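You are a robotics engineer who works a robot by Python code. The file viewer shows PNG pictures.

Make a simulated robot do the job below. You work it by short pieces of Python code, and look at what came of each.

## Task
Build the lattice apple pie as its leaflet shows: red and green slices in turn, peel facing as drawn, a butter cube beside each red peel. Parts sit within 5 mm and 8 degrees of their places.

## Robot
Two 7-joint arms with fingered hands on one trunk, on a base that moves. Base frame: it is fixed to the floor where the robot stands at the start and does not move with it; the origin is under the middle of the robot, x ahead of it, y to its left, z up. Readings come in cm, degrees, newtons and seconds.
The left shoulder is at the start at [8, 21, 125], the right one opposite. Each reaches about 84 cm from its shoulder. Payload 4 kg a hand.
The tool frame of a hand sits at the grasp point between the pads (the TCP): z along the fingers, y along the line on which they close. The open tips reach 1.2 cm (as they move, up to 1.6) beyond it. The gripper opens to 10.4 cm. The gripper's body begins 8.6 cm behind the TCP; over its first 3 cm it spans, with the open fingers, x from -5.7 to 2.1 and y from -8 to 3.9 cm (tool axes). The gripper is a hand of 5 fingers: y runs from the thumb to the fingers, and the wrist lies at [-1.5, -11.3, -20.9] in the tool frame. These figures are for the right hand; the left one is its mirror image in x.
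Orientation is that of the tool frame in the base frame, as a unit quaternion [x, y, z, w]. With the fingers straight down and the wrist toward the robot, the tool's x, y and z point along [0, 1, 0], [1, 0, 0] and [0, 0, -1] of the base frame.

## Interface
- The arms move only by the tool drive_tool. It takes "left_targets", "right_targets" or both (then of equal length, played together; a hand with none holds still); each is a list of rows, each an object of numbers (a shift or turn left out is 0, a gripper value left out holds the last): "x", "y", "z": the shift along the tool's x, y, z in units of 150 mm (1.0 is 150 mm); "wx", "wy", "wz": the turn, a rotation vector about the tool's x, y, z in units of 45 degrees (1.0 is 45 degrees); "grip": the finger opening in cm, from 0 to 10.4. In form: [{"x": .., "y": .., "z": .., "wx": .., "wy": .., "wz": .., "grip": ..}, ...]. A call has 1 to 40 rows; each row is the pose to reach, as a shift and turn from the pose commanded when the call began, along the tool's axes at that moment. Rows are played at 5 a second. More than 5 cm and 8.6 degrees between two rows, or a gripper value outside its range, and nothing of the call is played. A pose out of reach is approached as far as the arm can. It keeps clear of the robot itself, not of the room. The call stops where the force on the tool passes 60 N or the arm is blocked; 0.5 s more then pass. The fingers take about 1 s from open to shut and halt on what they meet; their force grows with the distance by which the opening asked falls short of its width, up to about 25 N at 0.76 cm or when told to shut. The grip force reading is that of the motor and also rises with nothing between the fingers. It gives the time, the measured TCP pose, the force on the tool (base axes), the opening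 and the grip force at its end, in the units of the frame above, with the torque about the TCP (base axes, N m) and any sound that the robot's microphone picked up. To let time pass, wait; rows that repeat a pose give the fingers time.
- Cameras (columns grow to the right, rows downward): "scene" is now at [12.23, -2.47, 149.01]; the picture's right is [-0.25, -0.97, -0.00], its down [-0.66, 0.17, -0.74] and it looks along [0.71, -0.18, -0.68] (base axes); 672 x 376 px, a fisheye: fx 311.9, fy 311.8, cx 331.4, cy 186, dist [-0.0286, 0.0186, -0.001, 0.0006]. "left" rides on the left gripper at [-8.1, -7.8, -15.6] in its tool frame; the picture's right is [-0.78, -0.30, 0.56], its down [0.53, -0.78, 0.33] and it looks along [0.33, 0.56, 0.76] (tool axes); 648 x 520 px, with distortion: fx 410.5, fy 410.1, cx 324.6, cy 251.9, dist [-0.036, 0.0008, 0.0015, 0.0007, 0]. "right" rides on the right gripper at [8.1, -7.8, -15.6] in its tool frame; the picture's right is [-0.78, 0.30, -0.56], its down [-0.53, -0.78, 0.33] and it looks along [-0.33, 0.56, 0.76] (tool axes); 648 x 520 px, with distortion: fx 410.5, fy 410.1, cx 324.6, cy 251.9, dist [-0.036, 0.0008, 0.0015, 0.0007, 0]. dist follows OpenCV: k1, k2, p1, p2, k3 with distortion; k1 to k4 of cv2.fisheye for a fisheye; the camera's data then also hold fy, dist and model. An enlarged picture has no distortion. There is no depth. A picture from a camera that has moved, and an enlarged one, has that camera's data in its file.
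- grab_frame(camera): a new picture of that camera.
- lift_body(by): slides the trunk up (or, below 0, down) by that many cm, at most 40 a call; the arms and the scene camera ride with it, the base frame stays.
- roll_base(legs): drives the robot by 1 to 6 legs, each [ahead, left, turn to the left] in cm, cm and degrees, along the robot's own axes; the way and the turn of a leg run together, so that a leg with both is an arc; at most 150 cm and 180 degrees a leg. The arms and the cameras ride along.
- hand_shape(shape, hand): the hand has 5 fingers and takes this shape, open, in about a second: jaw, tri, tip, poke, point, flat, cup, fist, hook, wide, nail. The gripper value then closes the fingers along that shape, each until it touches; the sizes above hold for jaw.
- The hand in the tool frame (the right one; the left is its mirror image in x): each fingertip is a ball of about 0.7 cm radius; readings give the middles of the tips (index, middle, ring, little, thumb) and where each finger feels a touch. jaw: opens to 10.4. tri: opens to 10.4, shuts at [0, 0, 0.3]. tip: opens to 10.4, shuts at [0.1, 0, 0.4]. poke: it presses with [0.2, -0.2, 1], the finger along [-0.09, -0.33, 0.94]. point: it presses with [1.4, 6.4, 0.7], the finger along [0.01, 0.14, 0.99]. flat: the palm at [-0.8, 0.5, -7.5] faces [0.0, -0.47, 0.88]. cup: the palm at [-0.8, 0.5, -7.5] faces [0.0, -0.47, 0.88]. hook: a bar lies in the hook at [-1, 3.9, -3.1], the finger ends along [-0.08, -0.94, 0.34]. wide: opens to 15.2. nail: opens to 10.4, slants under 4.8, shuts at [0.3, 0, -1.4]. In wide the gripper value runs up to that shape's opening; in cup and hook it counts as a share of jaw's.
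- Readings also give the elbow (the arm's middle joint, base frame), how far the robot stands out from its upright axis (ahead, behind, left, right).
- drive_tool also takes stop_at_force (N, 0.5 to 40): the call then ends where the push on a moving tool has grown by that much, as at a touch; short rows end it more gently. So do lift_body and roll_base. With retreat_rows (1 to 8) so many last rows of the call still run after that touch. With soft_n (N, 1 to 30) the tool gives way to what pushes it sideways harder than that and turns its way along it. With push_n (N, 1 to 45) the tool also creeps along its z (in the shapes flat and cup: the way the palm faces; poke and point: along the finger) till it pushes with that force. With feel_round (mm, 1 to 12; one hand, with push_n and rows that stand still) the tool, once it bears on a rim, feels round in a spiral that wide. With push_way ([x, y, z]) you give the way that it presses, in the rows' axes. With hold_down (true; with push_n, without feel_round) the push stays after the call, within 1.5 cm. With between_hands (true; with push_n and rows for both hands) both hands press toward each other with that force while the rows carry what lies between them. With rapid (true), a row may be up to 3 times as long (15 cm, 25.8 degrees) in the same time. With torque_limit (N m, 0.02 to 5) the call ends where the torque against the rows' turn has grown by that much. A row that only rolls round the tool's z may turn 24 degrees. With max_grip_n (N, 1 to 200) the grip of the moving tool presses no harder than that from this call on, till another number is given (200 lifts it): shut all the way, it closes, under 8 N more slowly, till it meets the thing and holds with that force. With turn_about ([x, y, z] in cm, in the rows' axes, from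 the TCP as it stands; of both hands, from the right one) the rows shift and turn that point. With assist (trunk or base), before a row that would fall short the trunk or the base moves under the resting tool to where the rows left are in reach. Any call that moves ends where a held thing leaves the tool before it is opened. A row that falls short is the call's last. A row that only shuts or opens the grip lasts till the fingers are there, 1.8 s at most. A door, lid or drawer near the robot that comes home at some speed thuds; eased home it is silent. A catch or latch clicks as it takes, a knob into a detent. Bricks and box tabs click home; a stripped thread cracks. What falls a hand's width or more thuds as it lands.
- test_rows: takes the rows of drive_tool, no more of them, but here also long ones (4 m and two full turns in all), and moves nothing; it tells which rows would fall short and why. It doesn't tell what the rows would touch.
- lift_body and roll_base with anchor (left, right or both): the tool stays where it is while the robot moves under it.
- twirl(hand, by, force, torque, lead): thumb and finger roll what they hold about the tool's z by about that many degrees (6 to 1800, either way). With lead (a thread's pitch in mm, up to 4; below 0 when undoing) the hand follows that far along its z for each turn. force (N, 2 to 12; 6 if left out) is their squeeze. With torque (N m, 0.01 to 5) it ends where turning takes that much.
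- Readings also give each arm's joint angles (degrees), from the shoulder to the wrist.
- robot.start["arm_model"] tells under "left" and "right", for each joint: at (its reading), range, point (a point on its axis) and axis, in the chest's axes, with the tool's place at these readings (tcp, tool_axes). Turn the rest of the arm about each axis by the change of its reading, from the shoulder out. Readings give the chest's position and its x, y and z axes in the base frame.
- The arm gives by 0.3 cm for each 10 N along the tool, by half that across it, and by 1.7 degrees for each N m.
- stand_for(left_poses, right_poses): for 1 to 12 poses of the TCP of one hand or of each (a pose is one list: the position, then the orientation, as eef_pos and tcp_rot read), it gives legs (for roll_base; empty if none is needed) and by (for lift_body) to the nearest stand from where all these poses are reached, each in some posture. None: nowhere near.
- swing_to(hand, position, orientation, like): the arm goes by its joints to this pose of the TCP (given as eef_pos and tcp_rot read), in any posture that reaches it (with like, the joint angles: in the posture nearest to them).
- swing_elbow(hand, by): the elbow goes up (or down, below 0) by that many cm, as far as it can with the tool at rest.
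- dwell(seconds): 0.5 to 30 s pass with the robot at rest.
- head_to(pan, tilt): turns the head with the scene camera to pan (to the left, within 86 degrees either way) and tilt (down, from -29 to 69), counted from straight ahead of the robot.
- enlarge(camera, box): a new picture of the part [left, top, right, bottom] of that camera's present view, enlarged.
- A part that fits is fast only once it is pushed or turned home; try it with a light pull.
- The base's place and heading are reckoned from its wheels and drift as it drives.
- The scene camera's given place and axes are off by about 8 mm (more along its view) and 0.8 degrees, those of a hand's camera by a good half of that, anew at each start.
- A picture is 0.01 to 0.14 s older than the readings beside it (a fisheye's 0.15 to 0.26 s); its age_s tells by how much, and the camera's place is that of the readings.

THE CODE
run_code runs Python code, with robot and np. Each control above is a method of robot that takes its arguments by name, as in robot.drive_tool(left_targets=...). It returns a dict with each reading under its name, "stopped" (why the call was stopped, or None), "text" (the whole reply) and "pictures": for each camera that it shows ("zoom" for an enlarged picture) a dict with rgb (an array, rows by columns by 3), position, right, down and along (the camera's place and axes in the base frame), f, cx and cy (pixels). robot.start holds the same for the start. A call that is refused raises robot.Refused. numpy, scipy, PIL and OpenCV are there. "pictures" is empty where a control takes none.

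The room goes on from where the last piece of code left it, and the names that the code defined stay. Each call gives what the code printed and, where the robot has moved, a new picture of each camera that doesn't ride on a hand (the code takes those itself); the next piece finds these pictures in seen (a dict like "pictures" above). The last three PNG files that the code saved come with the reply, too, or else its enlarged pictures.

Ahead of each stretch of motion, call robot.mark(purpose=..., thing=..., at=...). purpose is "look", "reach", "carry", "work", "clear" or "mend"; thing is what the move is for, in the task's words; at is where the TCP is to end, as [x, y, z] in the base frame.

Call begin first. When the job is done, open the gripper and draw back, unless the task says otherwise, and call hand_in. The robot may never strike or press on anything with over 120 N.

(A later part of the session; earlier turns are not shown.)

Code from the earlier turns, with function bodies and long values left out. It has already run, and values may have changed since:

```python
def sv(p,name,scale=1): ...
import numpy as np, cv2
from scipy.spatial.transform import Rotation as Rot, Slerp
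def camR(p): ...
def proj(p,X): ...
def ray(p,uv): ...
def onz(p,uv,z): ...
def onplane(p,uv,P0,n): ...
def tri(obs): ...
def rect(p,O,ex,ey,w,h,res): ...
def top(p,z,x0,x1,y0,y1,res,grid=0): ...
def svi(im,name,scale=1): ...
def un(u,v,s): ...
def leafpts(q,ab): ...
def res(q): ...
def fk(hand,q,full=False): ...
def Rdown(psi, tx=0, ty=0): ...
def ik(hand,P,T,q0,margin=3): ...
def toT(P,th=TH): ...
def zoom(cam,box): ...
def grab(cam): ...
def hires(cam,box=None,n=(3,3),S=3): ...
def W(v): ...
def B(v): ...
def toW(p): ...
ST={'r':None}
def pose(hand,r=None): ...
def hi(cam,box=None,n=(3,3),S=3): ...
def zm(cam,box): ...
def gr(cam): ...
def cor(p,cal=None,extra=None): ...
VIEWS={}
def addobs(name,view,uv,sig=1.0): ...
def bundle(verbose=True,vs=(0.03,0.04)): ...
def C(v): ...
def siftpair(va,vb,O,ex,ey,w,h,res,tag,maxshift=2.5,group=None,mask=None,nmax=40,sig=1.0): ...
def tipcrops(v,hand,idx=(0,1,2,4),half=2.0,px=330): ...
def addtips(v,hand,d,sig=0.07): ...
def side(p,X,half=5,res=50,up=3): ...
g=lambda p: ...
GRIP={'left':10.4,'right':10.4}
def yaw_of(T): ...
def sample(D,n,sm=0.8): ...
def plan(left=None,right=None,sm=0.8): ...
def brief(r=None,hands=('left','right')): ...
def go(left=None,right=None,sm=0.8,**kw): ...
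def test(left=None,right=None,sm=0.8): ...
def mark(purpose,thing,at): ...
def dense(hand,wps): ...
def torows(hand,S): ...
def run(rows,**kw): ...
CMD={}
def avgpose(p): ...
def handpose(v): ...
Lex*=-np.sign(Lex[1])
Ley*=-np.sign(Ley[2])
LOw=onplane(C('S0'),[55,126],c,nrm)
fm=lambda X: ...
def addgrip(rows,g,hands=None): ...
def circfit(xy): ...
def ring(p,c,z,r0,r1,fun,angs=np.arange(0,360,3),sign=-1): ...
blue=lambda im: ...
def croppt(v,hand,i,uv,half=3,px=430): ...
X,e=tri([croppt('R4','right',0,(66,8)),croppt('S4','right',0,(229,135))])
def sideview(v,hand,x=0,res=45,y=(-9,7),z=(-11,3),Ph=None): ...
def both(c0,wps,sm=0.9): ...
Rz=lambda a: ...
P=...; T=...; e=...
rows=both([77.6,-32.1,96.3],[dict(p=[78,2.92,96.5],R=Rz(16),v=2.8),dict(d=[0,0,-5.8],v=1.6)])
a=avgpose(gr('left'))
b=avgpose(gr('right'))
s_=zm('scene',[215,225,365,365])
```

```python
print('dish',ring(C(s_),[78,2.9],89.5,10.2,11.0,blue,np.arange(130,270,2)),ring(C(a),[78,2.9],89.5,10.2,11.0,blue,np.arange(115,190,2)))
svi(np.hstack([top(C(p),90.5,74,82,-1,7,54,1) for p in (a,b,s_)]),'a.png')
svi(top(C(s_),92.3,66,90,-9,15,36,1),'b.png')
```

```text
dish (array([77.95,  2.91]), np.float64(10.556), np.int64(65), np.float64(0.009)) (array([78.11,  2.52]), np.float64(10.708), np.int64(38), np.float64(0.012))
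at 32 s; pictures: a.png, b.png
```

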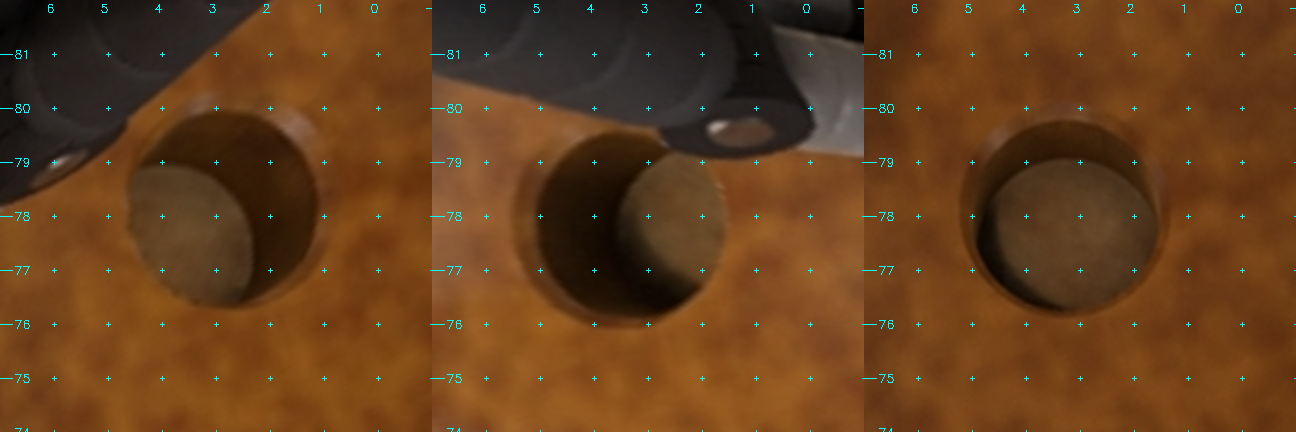

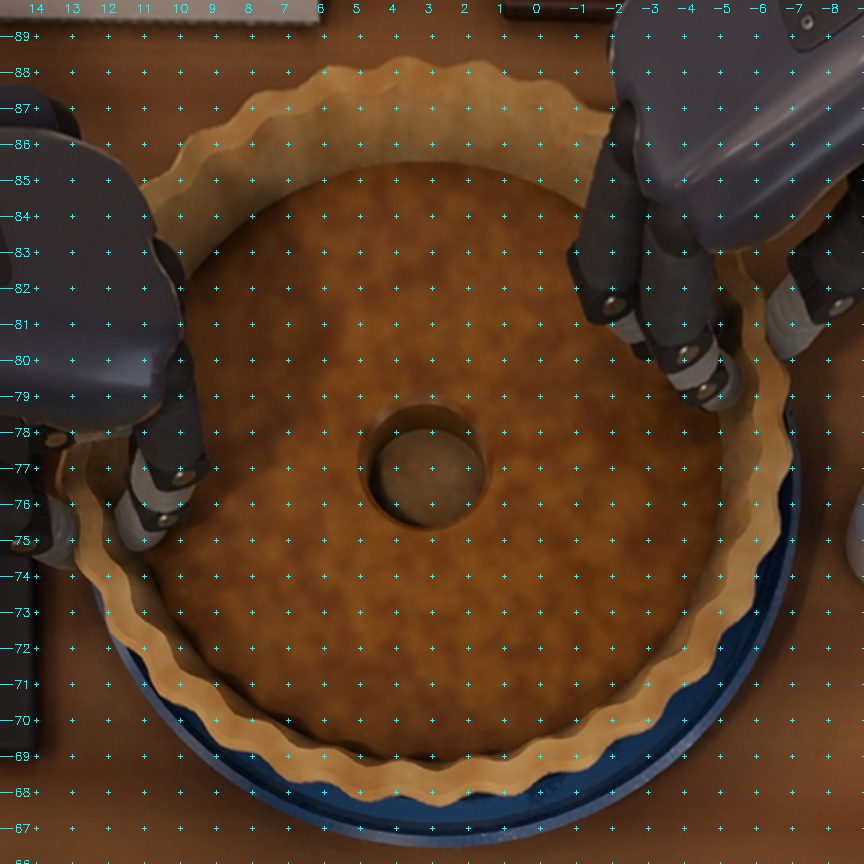

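```python
mark('carry','pie crust',[80.6,-6.1,90.3])
r=go(left=[dict(d=[-0.02,-0.36,-0.8],t=1.5),dict(d=[0,0,-1.5],t=4)],right=[dict(d=[-0.05,-0.22,-0.8],t=1.5),dict(d=[0,0,-1.5],t=4)],stop_at_force=3)
a=avgpose(gr('left')); b=avgpose(gr('right')); svi(np.hstack([a['rgb'],b['rgb']]),'a.png'); s_=zm('scene',[215,235,365,365]); svi(s_['rgb'],'b.png',1.3)
```

```text
t 33.5 stopped: stopped in row 7 (left hand): the force on the tool changed by as much as was asked; the commanded pose now lies on the row's line, as far along as the tool got []
left [75.64 11.62 90.88] yaw -73.7 z-axis [ 0.3 -0. ] F [ 0.5  0.1 -0.5] open 0.52 grip 19.9 q [-3.4, 13.1, 4.2, 106.3, 35.8, -104.3, -60.5] elbow [48. 23. 95.]
   tips [[-0.26, 0.92, 0.36], [0.73, -0.17, -5.87], [-0.09, -1.04, 0.28]] {'left_touch': [[-0.25, 0.44, 0.56], None, None, None, [-0.1, -0.82, 0.0]]}
right [80.61 -6.13 90.91] yaw 105.8 z-axis [0.1 0. ] F [-1.26 -0.09 -3.1 ] open 0.7 grip 20.0 q [37.3, 58.1, -78.5, 79.1, 91.0, -80.4, -70.7] elbow [ 62. -36. 109.]
   tips [[0.84, 0.95, 0.37], [-0.87, 1.07, 0.33], [0.06, -1.16, 0.23]] {'right_touch': [[0.93, 0.52, 0.6], [-1.22, 0.82, 1.01], None, None, [-0.1, -0.71, 0.28]]}
   meas-cmd [-0.16  0.17  0.98] [ 0.12 -0.17  0.19]
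   cmd reset
   meas-cmd [0.   0.04 0.64] [-0.01 -0.13 -0.04]
   cmd reset
at 34 s; pictures: scene, a.png, b.png
```

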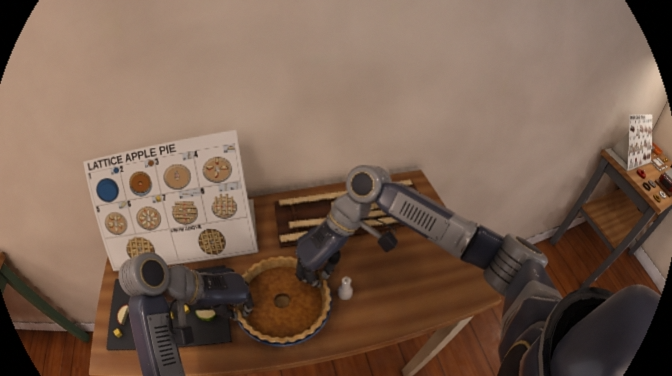

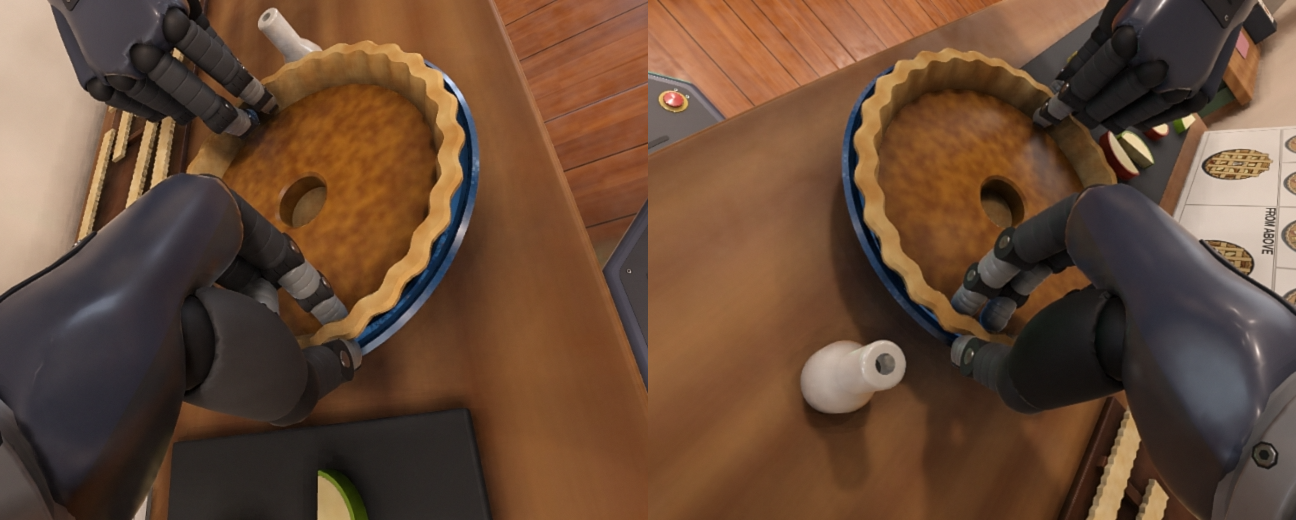

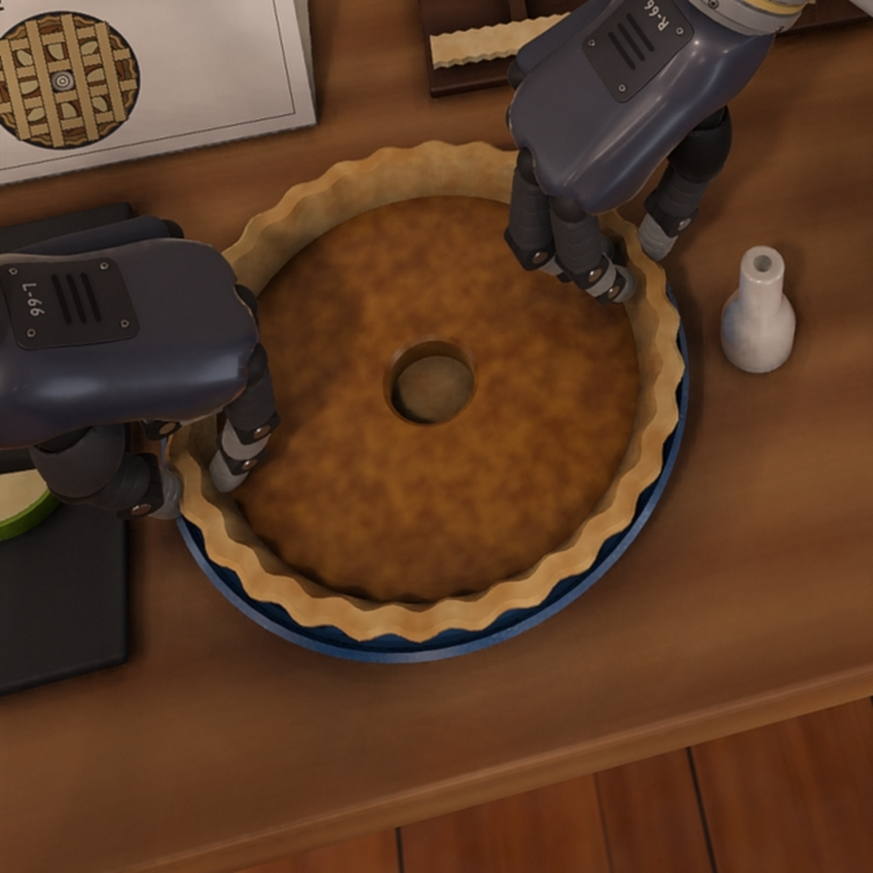

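```python
r=go(left=[dict(d=[0,0.03,-0.9],t=3)],right=[dict(d=[0,0.05,-0.85],t=3)],sm=0.4,stop_at_force=3)
```

```text
t 34.6 stopped: stopped in row 3 (left hand): the force on the tool changed by as much as was asked; the commanded pose now lies on the row's line, as far along as the tool got []
left [75.62 11.64 90.86] yaw -73.7 z-axis [ 0.3 -0. ] F [ 0.72  0.62 -0.6 ] open 0.52 grip 20.3 q [-3.3, 13.0, 4.2, 106.3, 35.8, -104.3, -60.5] elbow [48. 23. 95.]
   tips [[-0.26, 0.92, 0.36], [0.73, -0.17, -5.87], [-0.09, -1.04, 0.28]] {'left_touch': [[-0.26, 0.47, 0.5], None, None, None, [-0.07, -0.79, 0.03]]}
right [80.65 -6.09 90.6 ] yaw 105.8 z-axis [0.1 0. ] F [ 0.57  0.45 -3.7 ] open 0.7 grip 20.1 q [37.2, 57.9, -78.5, 78.9, 90.9, -80.4, -70.9] elbow [ 62. -36. 109.]
   tips [[0.84, 0.95, 0.37], [-0.87, 1.07, 0.33], [0.06, -1.16, 0.23]] {'right_touch': [[0.88, 0.52, 0.74], [-1.35, 0.79, 0.95], None, None, [-0.05, -0.78, 0.3]]}
   meas-cmd [-0.02 -0.01  0.88] [ 0.12 -0.17  0.19]
   cmd reset
   meas-cmd [ 0.04 -0.01  0.54] [-0.01 -0.13 -0.04]
   cmd reset
at 35 s; pictures: scene
```

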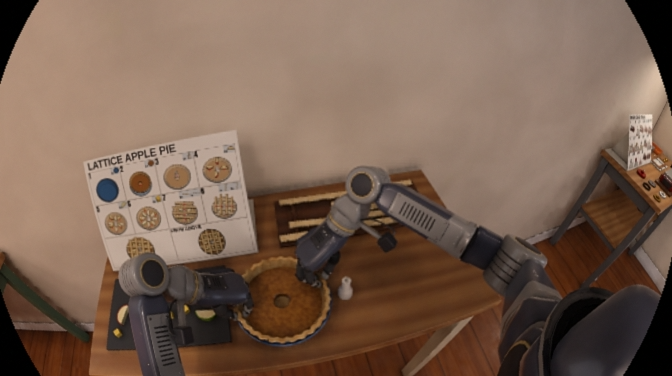

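```python
mark('clear','pie crust',[80.6,-6.1,90.6])
rows={h+'_targets':[dict(grip=g) for g in (1.0,1.5,2.0,2.5)] for h in ('left','right')}
r=run(rows); print([l for l in r['text'].split('\n')[:3]])
a=avgpose(gr('left')); b=avgpose(gr('right')); svi(np.hstack([a['rgb'],b['rgb']]),'a.png'); s_=zm('scene',[215,235,365,365]); svi(s_['rgb'],'b.png',1.3)
```

```text
t 37.6 stopped: None []
left [75.58 11.65 90.72] yaw -73.7 z-axis [ 0.1 -0.1] F [-0.62  0.18 -0.5 ] open 2.4 grip 0.0 q [-3.4, 13.0, 4.2, 106.2, 35.9, -104.1, -60.5] elbow [48. 23. 95.]
   tips [[-0.03, 2.04, 0.46], [0.79, -0.38, -4.82], [-0.03, -2.02, 0.28]] {}
right [80.71 -6.09 90.67] yaw 105.8 z-axis [ 0.1 -0.2] F [-0.14  0.59 -0.6 ] open 2.4 grip 0.1 q [37.3, 58.0, -78.5, 78.9, 90.7, -80.4, -70.9] elbow [ 62. -36. 109.]
   tips [[0.95, 1.96, 0.42], [-0.89, 1.85, 0.41], [-0.02, -1.93, 0.27]] {}
   meas-cmd [-0.04  0.   -0.14] [ 0.08 -0.07  0.19]
   meas-cmd [0.06 0.   0.07] [-0.27 -0.1  -0.04]
['t: 37.6', 'left_eef_pos: [74.28, -18.16, 90.72]', 'left_tcp_rot: [0.999, -0.054, 0.001, 0.001]']
at 38 s; pictures: scene, a.png, b.png
```

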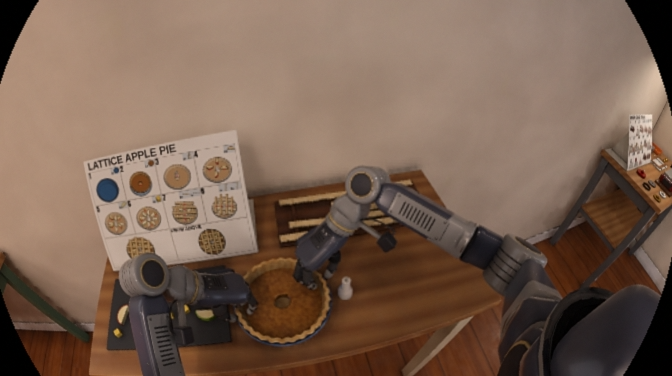

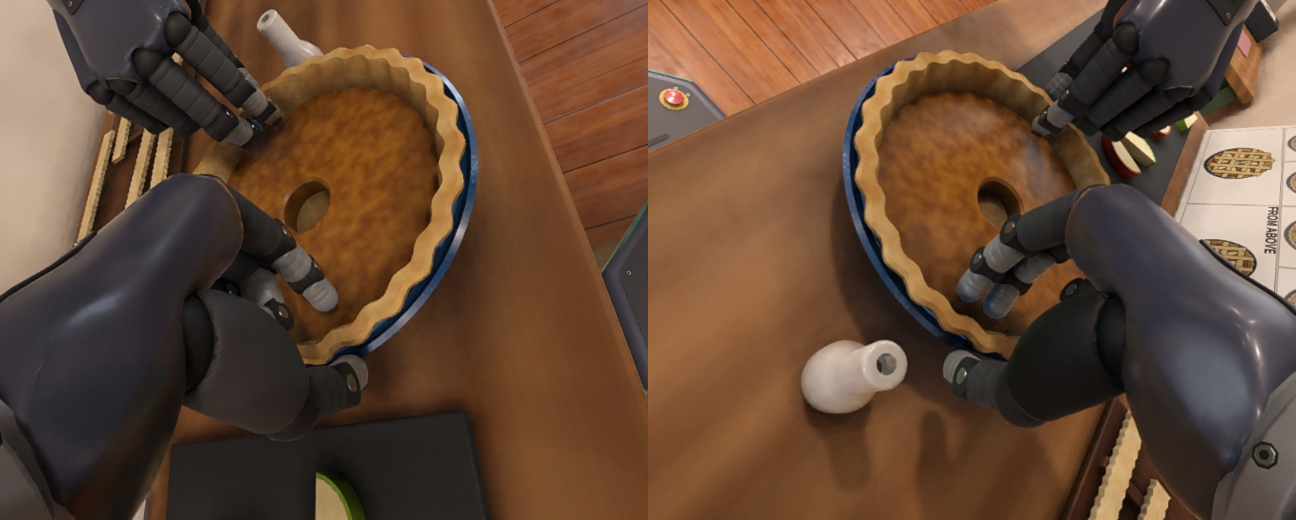

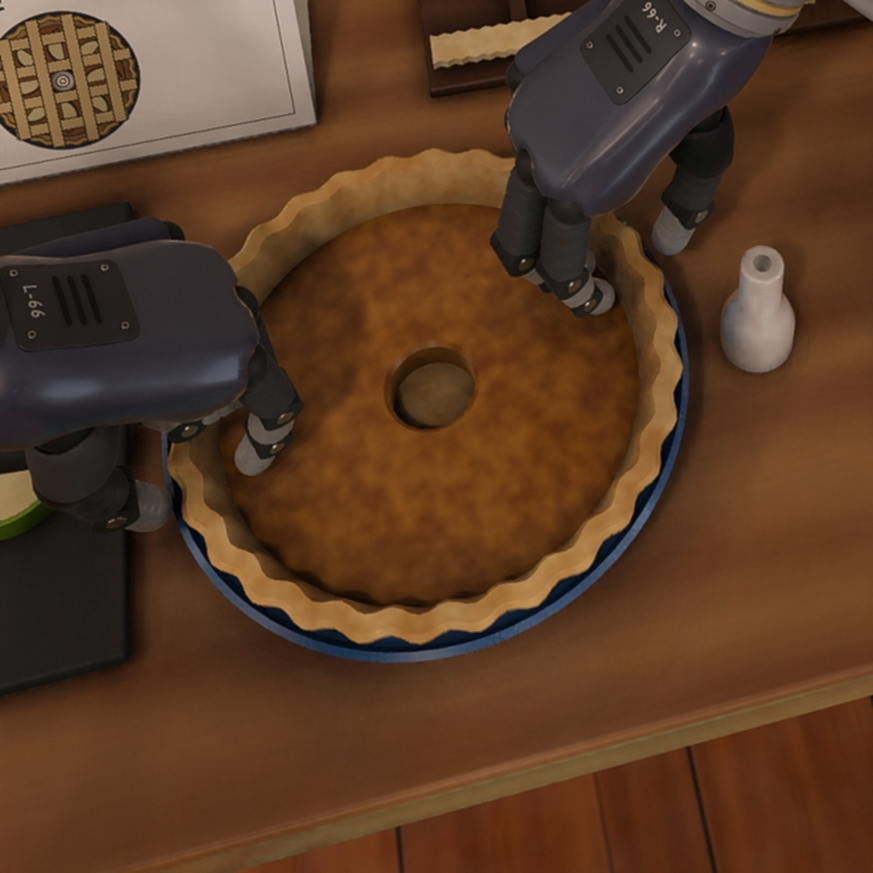

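```python
VIEWS['L5']=avgpose(hi('left',[220,0,520,400],(2,2),3)); VIEWS['R5']=avgpose(hi('right',[120,20,648,440],(3,2),3)); VIEWS['S5']=hi('scene',[185,170,370,360],(2,2),5)
fm=lambda X:(np.hypot(X[...,0]-78,X[...,1]-2.9)<7.8)&(np.hypot(X[...,0]-78,X[...,1]-2.9)>2.4)
for va,vb in (('L5','R5'),('L5','S5'),('R5','S5')): print(va,vb,siftpair(va,vb,[88,13,88.6],[0,-1,0],[-1,0,0],20,20,22,'pie',1.0,mask=fm,nmax=25,sig=2))
for va,vb in (('R5','L2'),('S5','L2'),('R5','S5')): print(va,vb,siftpair(va,vb,LOw,Lex,Ley,42,30,25,'leaf',1.5,nmax=15))
PT=bundle(1)
X=np.array([PT[n] for n in PT if n.startswith('pie')]); A=np.c_[X[:,:2]-[78,2.9],np.ones(len(X))]; s=np.linalg.lstsq(A,X[:,2],rcond=None)[0]; print('filling plane',s[:2]*57.3,s[2],np.std(A@s-X[:,2]),len(X))
ZF=s[2]
for z in (89.4,89.6): print('dish',z,ring(C('S5'),[78,2.9],z,10.2,11.0,blue,np.arange(100,280,2)))
bright=lambda im:np.log(im[...,1]+3)
print('filling edge',ring(C('S5'),[78,2.9],ZF,7.9,8.9,bright,np.arange(-100,100,2),sign=1))
svi(np.hstack([top(C(p),ZF,74,82,-1,7,54,1) for p in ('L5','R5','S5')]),'a.png')
svi(np.hstack([top(C(p),92.3,74,82,-15,-7,54,1) for p in ('L5','R5','S5')]),'b.png')
print(handpose('L5')[0],handpose('R5')[0])
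```

```text
L5 R5 (32, 25, array([-0.44,  0.26]))
L5 S5 (73, 25, array([-0.34,  0.1 ]))
R5 S5 (29, 25, array([ 0.1 , -0.17]))
R5 L2 (80, 15, array([ 0.39, -0.12]))
S5 L2 (372, 15, array([ 0.18, -0.04]))
R5 S5 (123, 15, array([ 0.21, -0.09]))
left [-0.45 -0.03  0.28 -0.25 -0.61 -0.06] sd [0.07 0.07 0.08 0.11 0.11 0.08]
right [-0.36 -0.27 -0.92  0.11  0.03  0.23] sd [0.06 0.07 0.07 0.11 0.08 0.08]
scene [-0.64  0.19 -0.31  0.23  0.08  0.51] sd [0.13 0.13 0.08 0.1  0.11 0.07]
odo [ 0.2  -0.59 -0.63] cost 128.1 n 1041 heights {'fill0': (np.float64(88.04), np.float64(0.1)), 'striptop': (np.float64(87.87), np.float64(0.11))}
filling plane [0.08 0.3 ] 88.86302642734259 0.02735555919846739 75
dish 89.4 (array([77.98,  2.89]), np.float64(10.574), np.int64(79), np.float64(0.01))
dish 89.6 (array([77.87,  2.87]), np.float64(10.532), np.int64(80), np.float64(0.009))
filling edge (array([77.89,  2.86]), np.float64(8.44), np.int64(57), np.float64(0.012))
[75.47 11.59 90.71] [80.69 -6.07 90.7 ]
at 38 s; pictures: a.png, b.png
```

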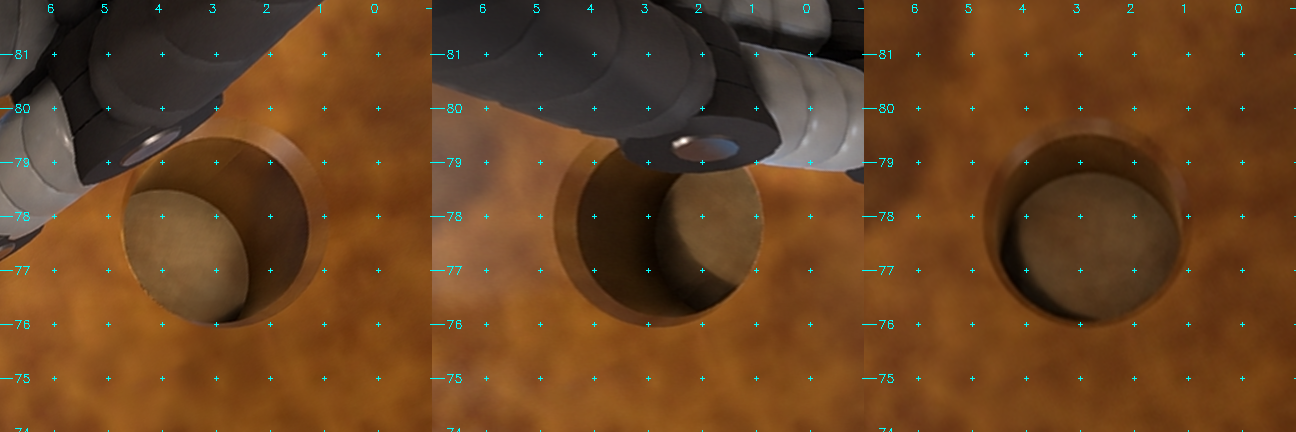

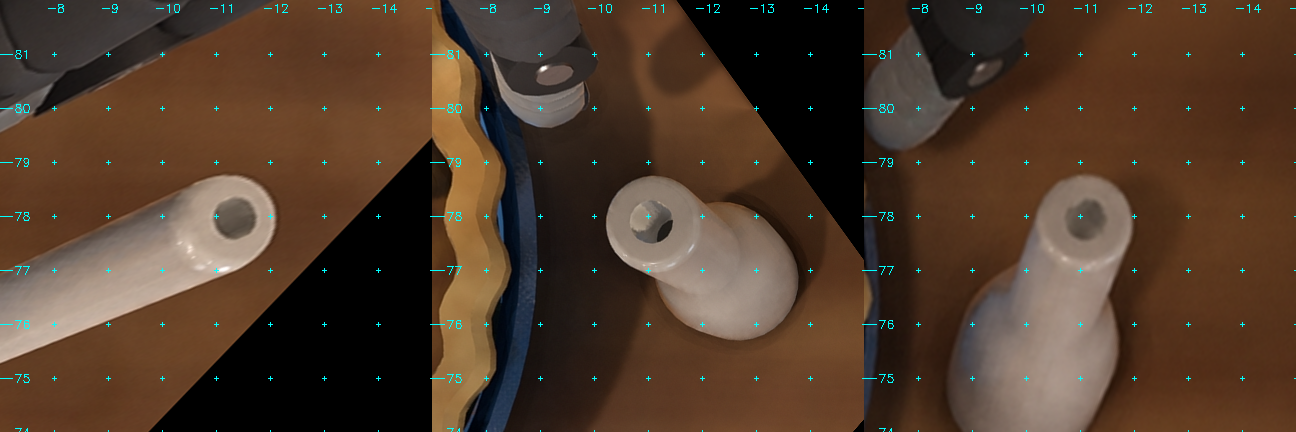

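```python
PR,_=handpose('R5'); PL,_=handpose('L5'); CMD['right']=(PR,CMD['right'][1]); CMD['left']=(PL,CMD['left'][1])
fun=np.array([77.87,-11.12])
Rw=[dict(d=[0,0,4.2],v=2.2),dict(p=[fun[0],fun[1],95.2],R=Rdown(75),g=3.6,v=1.8),dict(p=[fun[0],fun[1],94.5],t=1),dict(p=[fun[0],fun[1],91.6],v=1.3)]
Lw=[dict(d=[0,0,4.0],v=2.2),dict(p=[84.5,30,95],R=Rdown(-47),g=3.4),dict(p=[86.1,32.6,92],R=Rdown(-45),v=2)]
rows=plan(left=Lw,right=Rw,sm=0.7); print(len(rows['left_targets']),robot.test_rows(**rows)['text'][:60])
mark('reach','pie funnel',[fun[0],fun[1],91.6])
r=run(rows)
r=run({'right_targets':[dict(grip=0.0)]},max_grip_n=10)
b=avgpose(gr('right')); svi(b['rgb'],'a.png',1.3); s_=zm('scene',[290,225,400,335]); svi(s_['rgb'],'b.png',1.2)
```

```text
12 every row is in reach
left fingertips at the last pose, as n
t 40.3 stopped: None []
left [86.21 32.79 91.88] yaw -44.8 z-axis [ 0.3 -0.2] F [-0.15  0.37 -0.3 ] open 3.24 grip 0.1 q [18.1, 31.8, 14.6, 84.0, 29.3, -102.8, -66.1] elbow [57. 27. 98.]
   tips [[0.06, 2.43, 0.39], [0.94, -0.51, -4.7], [0.0, -2.48, 0.27]] {}
right [ 77.89 -11.05  91.61] yaw 75.2 z-axis [0.1 0. ] F [ 0.02  0.22 -0.8 ] open 3.49 grip 0.1 q [60.6, 50.9, -84.9, 100.4, 76.2, -72.4, -42.8] elbow [ 53. -40. 106.]
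   tips [[0.93, 2.46, 0.39], [-0.85, 2.56, 0.39], [-0.05, -2.61, 0.32]] {}
   meas-cmd [ 0.11  0.19 -0.12] [-0.22 -0.29  0.23]
   meas-cmd [0.02 0.07 0.01] [ 0.01 -0.11  0.16]
t 42.0 stopped: None []
right [ 77.9  -11.06  91.61] yaw 75.2 z-axis [0.1 0. ] F [-0.08  0.72 -0.6 ] open 0.95 grip 7.1 q [60.6, 50.9, -84.9, 100.4, 76.2, -72.4, -42.8] elbow [ 53. -40. 106.]
   tips [[0.87, 0.88, 0.35], [-0.87, 1.17, 0.32], [0.02, -1.49, 0.33]] {'right_touch': [[0.53, 0.52, 0.47], [-0.64, 0.69, 0.39], None, None, [-0.06, -1.03, 0.32]]}
   meas-cmd [0.03 0.06 0.01] [ 0.01 -0.11  0.16]
at 42 s; pictures: scene, a.png, b.png
```

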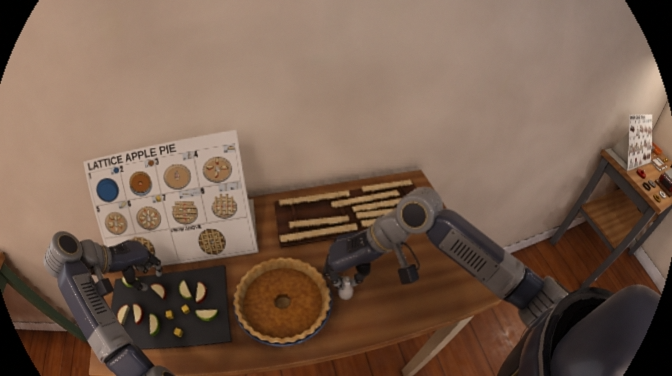

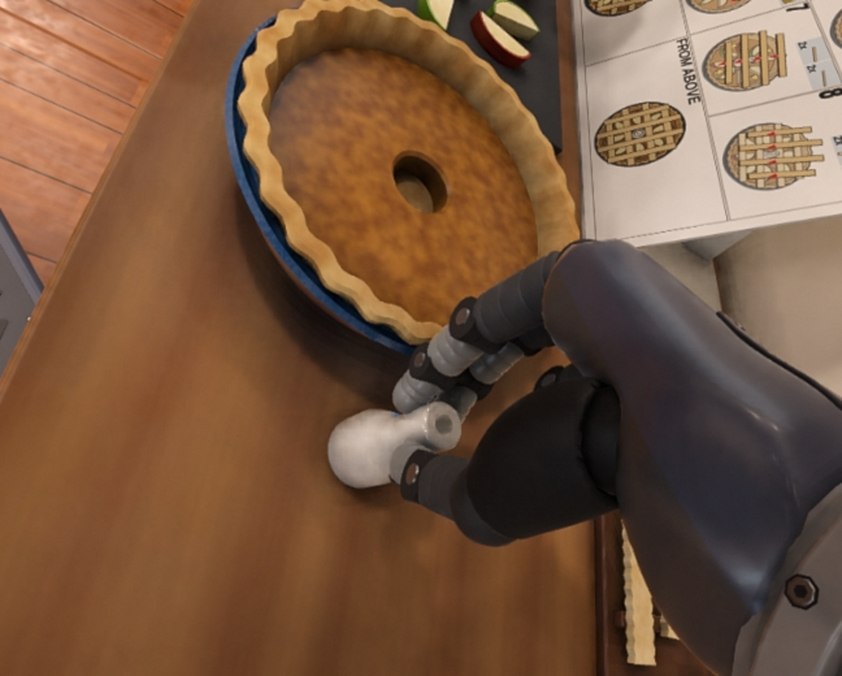

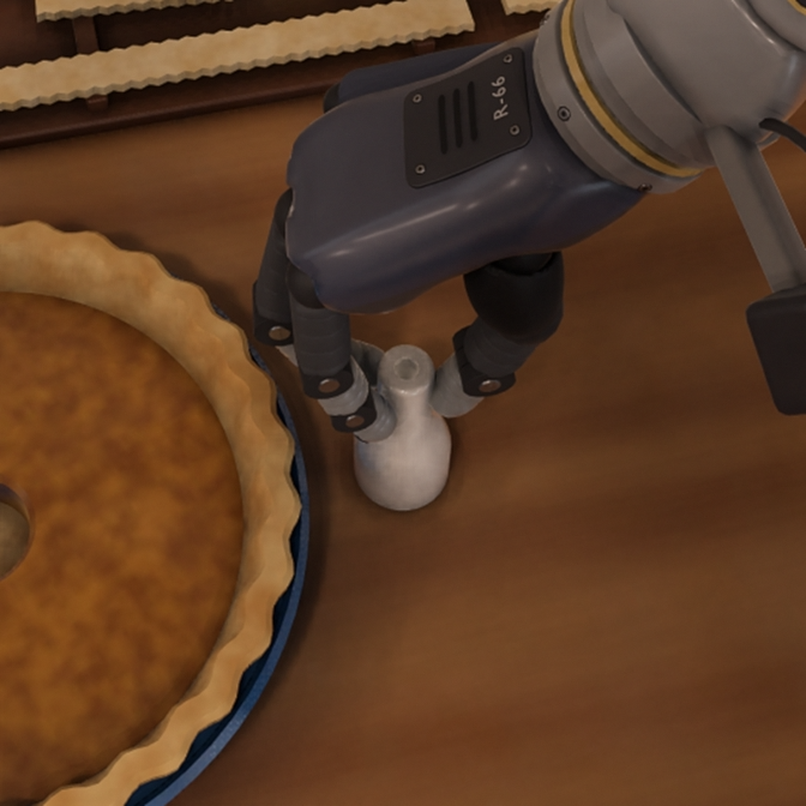

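```python
PC=np.array([77.87,2.84])
mark('carry','pie funnel',[PC[0],PC[1],92.8])
r=go(right=[dict(d=[0,0,6.8],v=2.4),dict(p=[PC[0],PC[1]+0.05,98.2],v=2.8),dict(p=[PC[0],PC[1]+0.05,95.2],v=1.5)])
b=avgpose(zm('right',[200,230,440,420])); s_=zm('scene',[245,245,325,330])
def drawfun(p,c,zs,rs):
    p=C(p); im=np.array(p['rgb']).astype(np.uint8).copy(); t=np.linspace(0,2*np.pi,60)
    for z,R,col in zip(zs,rs,((0,255,0),(0,255,255),(255,0,255),(255,255,0))):
        uv=proj(p,np.stack([c[0]+R*np.cos(t),c[1]+R*np.sin(t),np.full(60,z)],1))
        for q in uv[::2]: cv2.circle(im,(int(round(q[0])),int(round(q[1]))),1,col,-1)
    return im
zb=pose('right')[0][2]-5.55
svi(drawfun(b,PC,(ZF,zb,zb+6.35),(2.0,1.55,0.9)),'a.png',1.4); svi(drawfun(s_,PC,(ZF,zb,zb+6.35),(2.0,1.55,0.9)),'b.png',1.3)
```

```text
t 45.0 stopped: None []
right [77.94  2.99 95.18] yaw 75.2 z-axis [0.1 0. ] F [-0.37 -0.15  0.3 ] open 0.91 grip 6.7 q [32.9, 56.3, -79.9, 99.6, 67.5, -68.0, -16.7] elbow [ 63. -34. 108.]
   tips [[0.87, 0.88, 0.35], [-0.87, 1.17, 0.32], [0.02, -1.49, 0.33]] {'right_touch': [[0.52, 0.53, 0.41], [-0.55, 0.77, 0.37], None, None, [-0.09, -0.98, 0.23]]}
   meas-cmd [ 0.07  0.1  -0.02] [ 0.01 -0.11  0.16]
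at 45 s; pictures: scene, a.png, b.png
```

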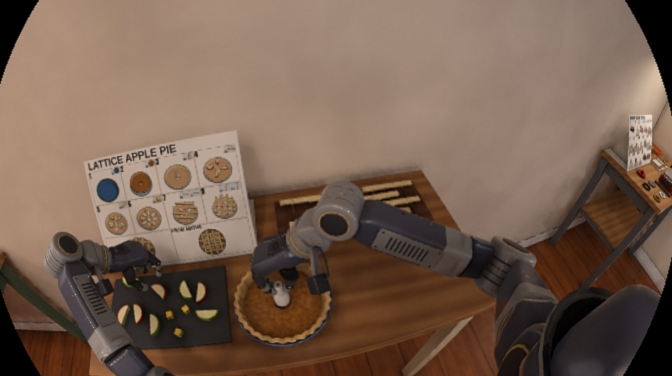

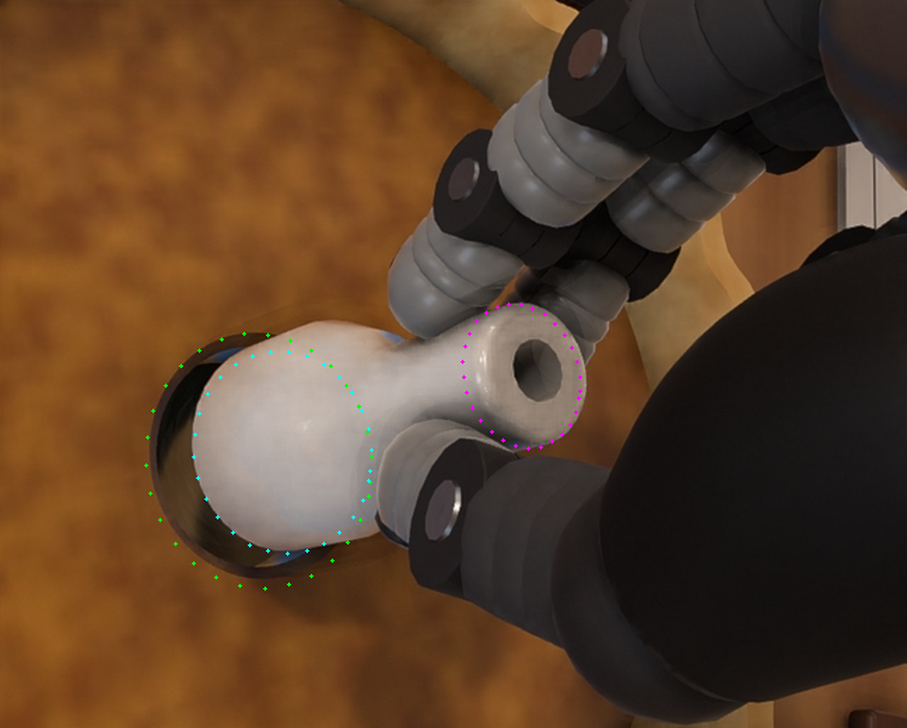

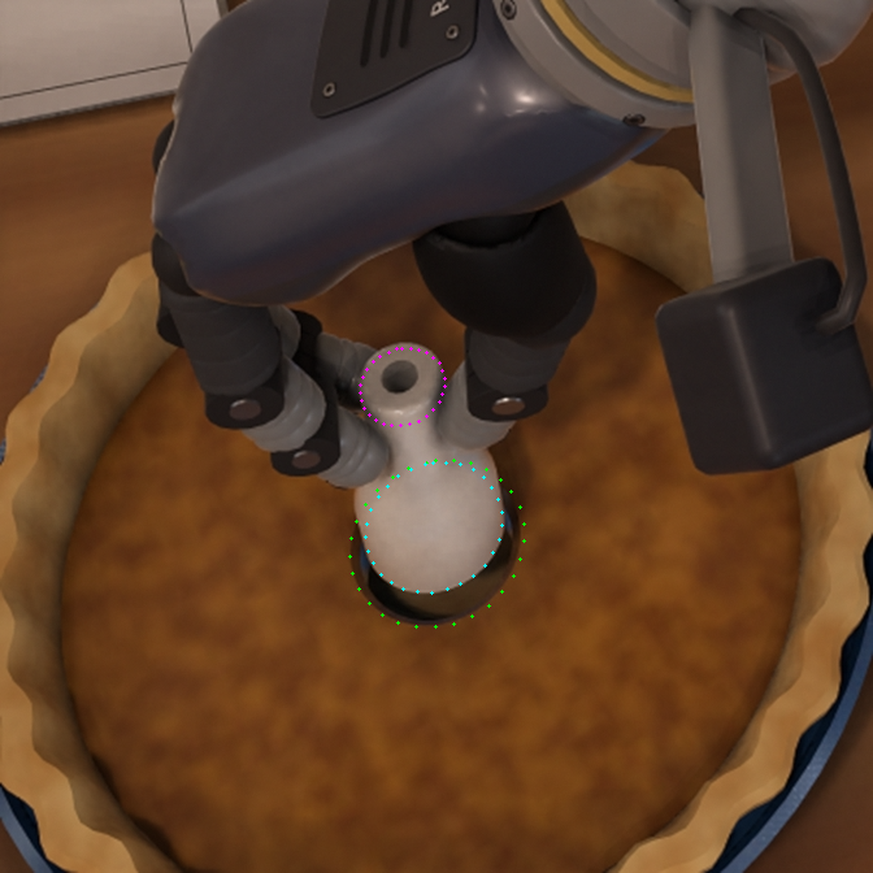

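```python
r=go(right=[dict(d=[0,-0.03,-1.6],v=1),dict(d=[0,0,-1.3],v=0.4)],sm=0.5,stop_at_force=2.5)
s_=zm('scene',[245,245,325,330]); svi(s_['rgb'],'a.png')
```

```text
t 47.1 stopped: stopped in row 7 (right hand): the force on the tool changed by as much as was asked; the commanded pose now lies on the row's line, as far along as the tool got []
right [77.85  2.79 92.77] yaw 75.2 z-axis [0.1 0. ] F [-0.68 -0.18 -0.2 ] open 0.99 grip 8.9 q [34.4, 53.8, -83.1, 98.4, 65.7, -65.1, -18.6] elbow [ 62. -34. 107.]
   tips [[0.88, 0.82, 0.36], [-0.93, 0.96, 0.51], [0.02, -1.49, 0.33]] {'right_touch': [[0.61, 0.52, 0.41], [-0.66, 0.58, 0.45], None, None, [-0.01, -0.98, 0.33]]}
   meas-cmd [-0.02 -0.07  0.47] [ 0.01 -0.11  0.16]
   cmd reset
at 47 s; pictures: scene, a.png
```

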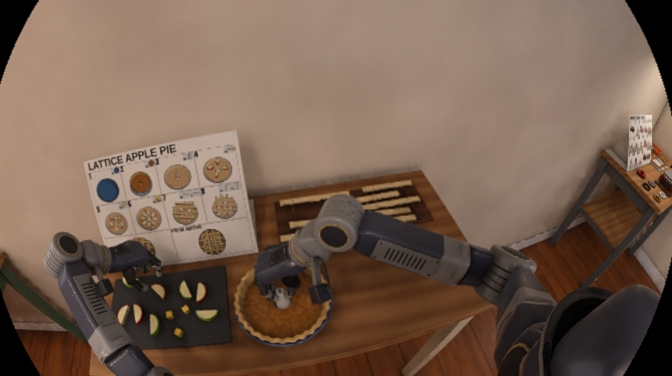

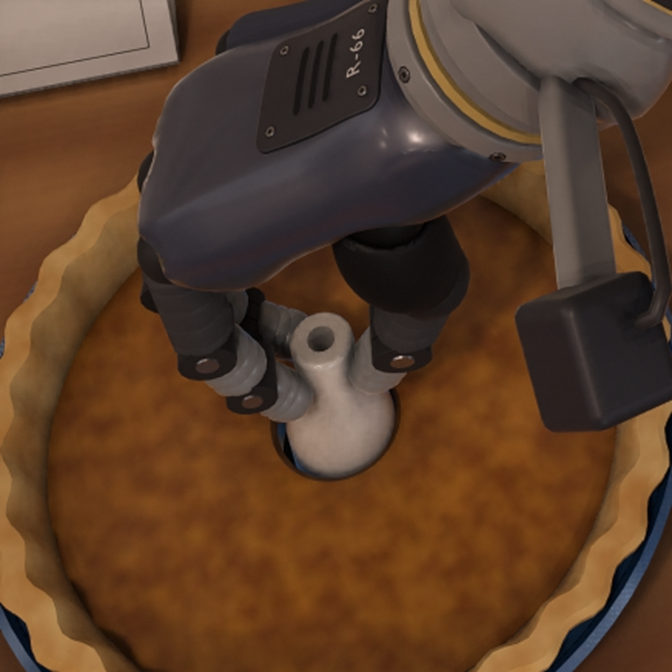

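```python
mark('clear','pie funnel',[80.5,-20,101])
r=go(right=[dict(g=3.2,t=2.5),dict(d=[0,0,4.5],v=2.2),dict(p=[80.5,-20,101],R=Rdown(80))],sm=0.6)
VIEWS['L6']=avgpose(hi('left',[200,60,648,520],(3,3),3)); VIEWS['R6']=avgpose(hi('right',[120,0,648,300],(3,2),3)); VIEWS['S6']=hi('scene',[95,150,345,360],(3,2),5)
svi(VIEWS['L6']['rgb'],'a.png',0.7); svi(VIEWS['R6']['rgb'],'b.png',0.7)
```

```text
t 50.4 stopped: None []
right [ 80.43 -20.29 100.89] yaw 79.9 z-axis [ 0.3 -0.2] F [-0.04  0.63  0.3 ] open 3.16 grip 0.0 q [61.9, 63.6, -69.8, 92.7, 93.7, -88.1, -54.2] elbow [ 54. -43. 111.]
   tips [[0.92, 2.23, 0.47], [-0.91, 2.3, 0.4], [-0.01, -2.51, 0.36]] {}
   meas-cmd [-0.07 -0.29 -0.11] [-0.2  -0.25 -0.13]
at 50 s; pictures: scene, a.png, b.png
```

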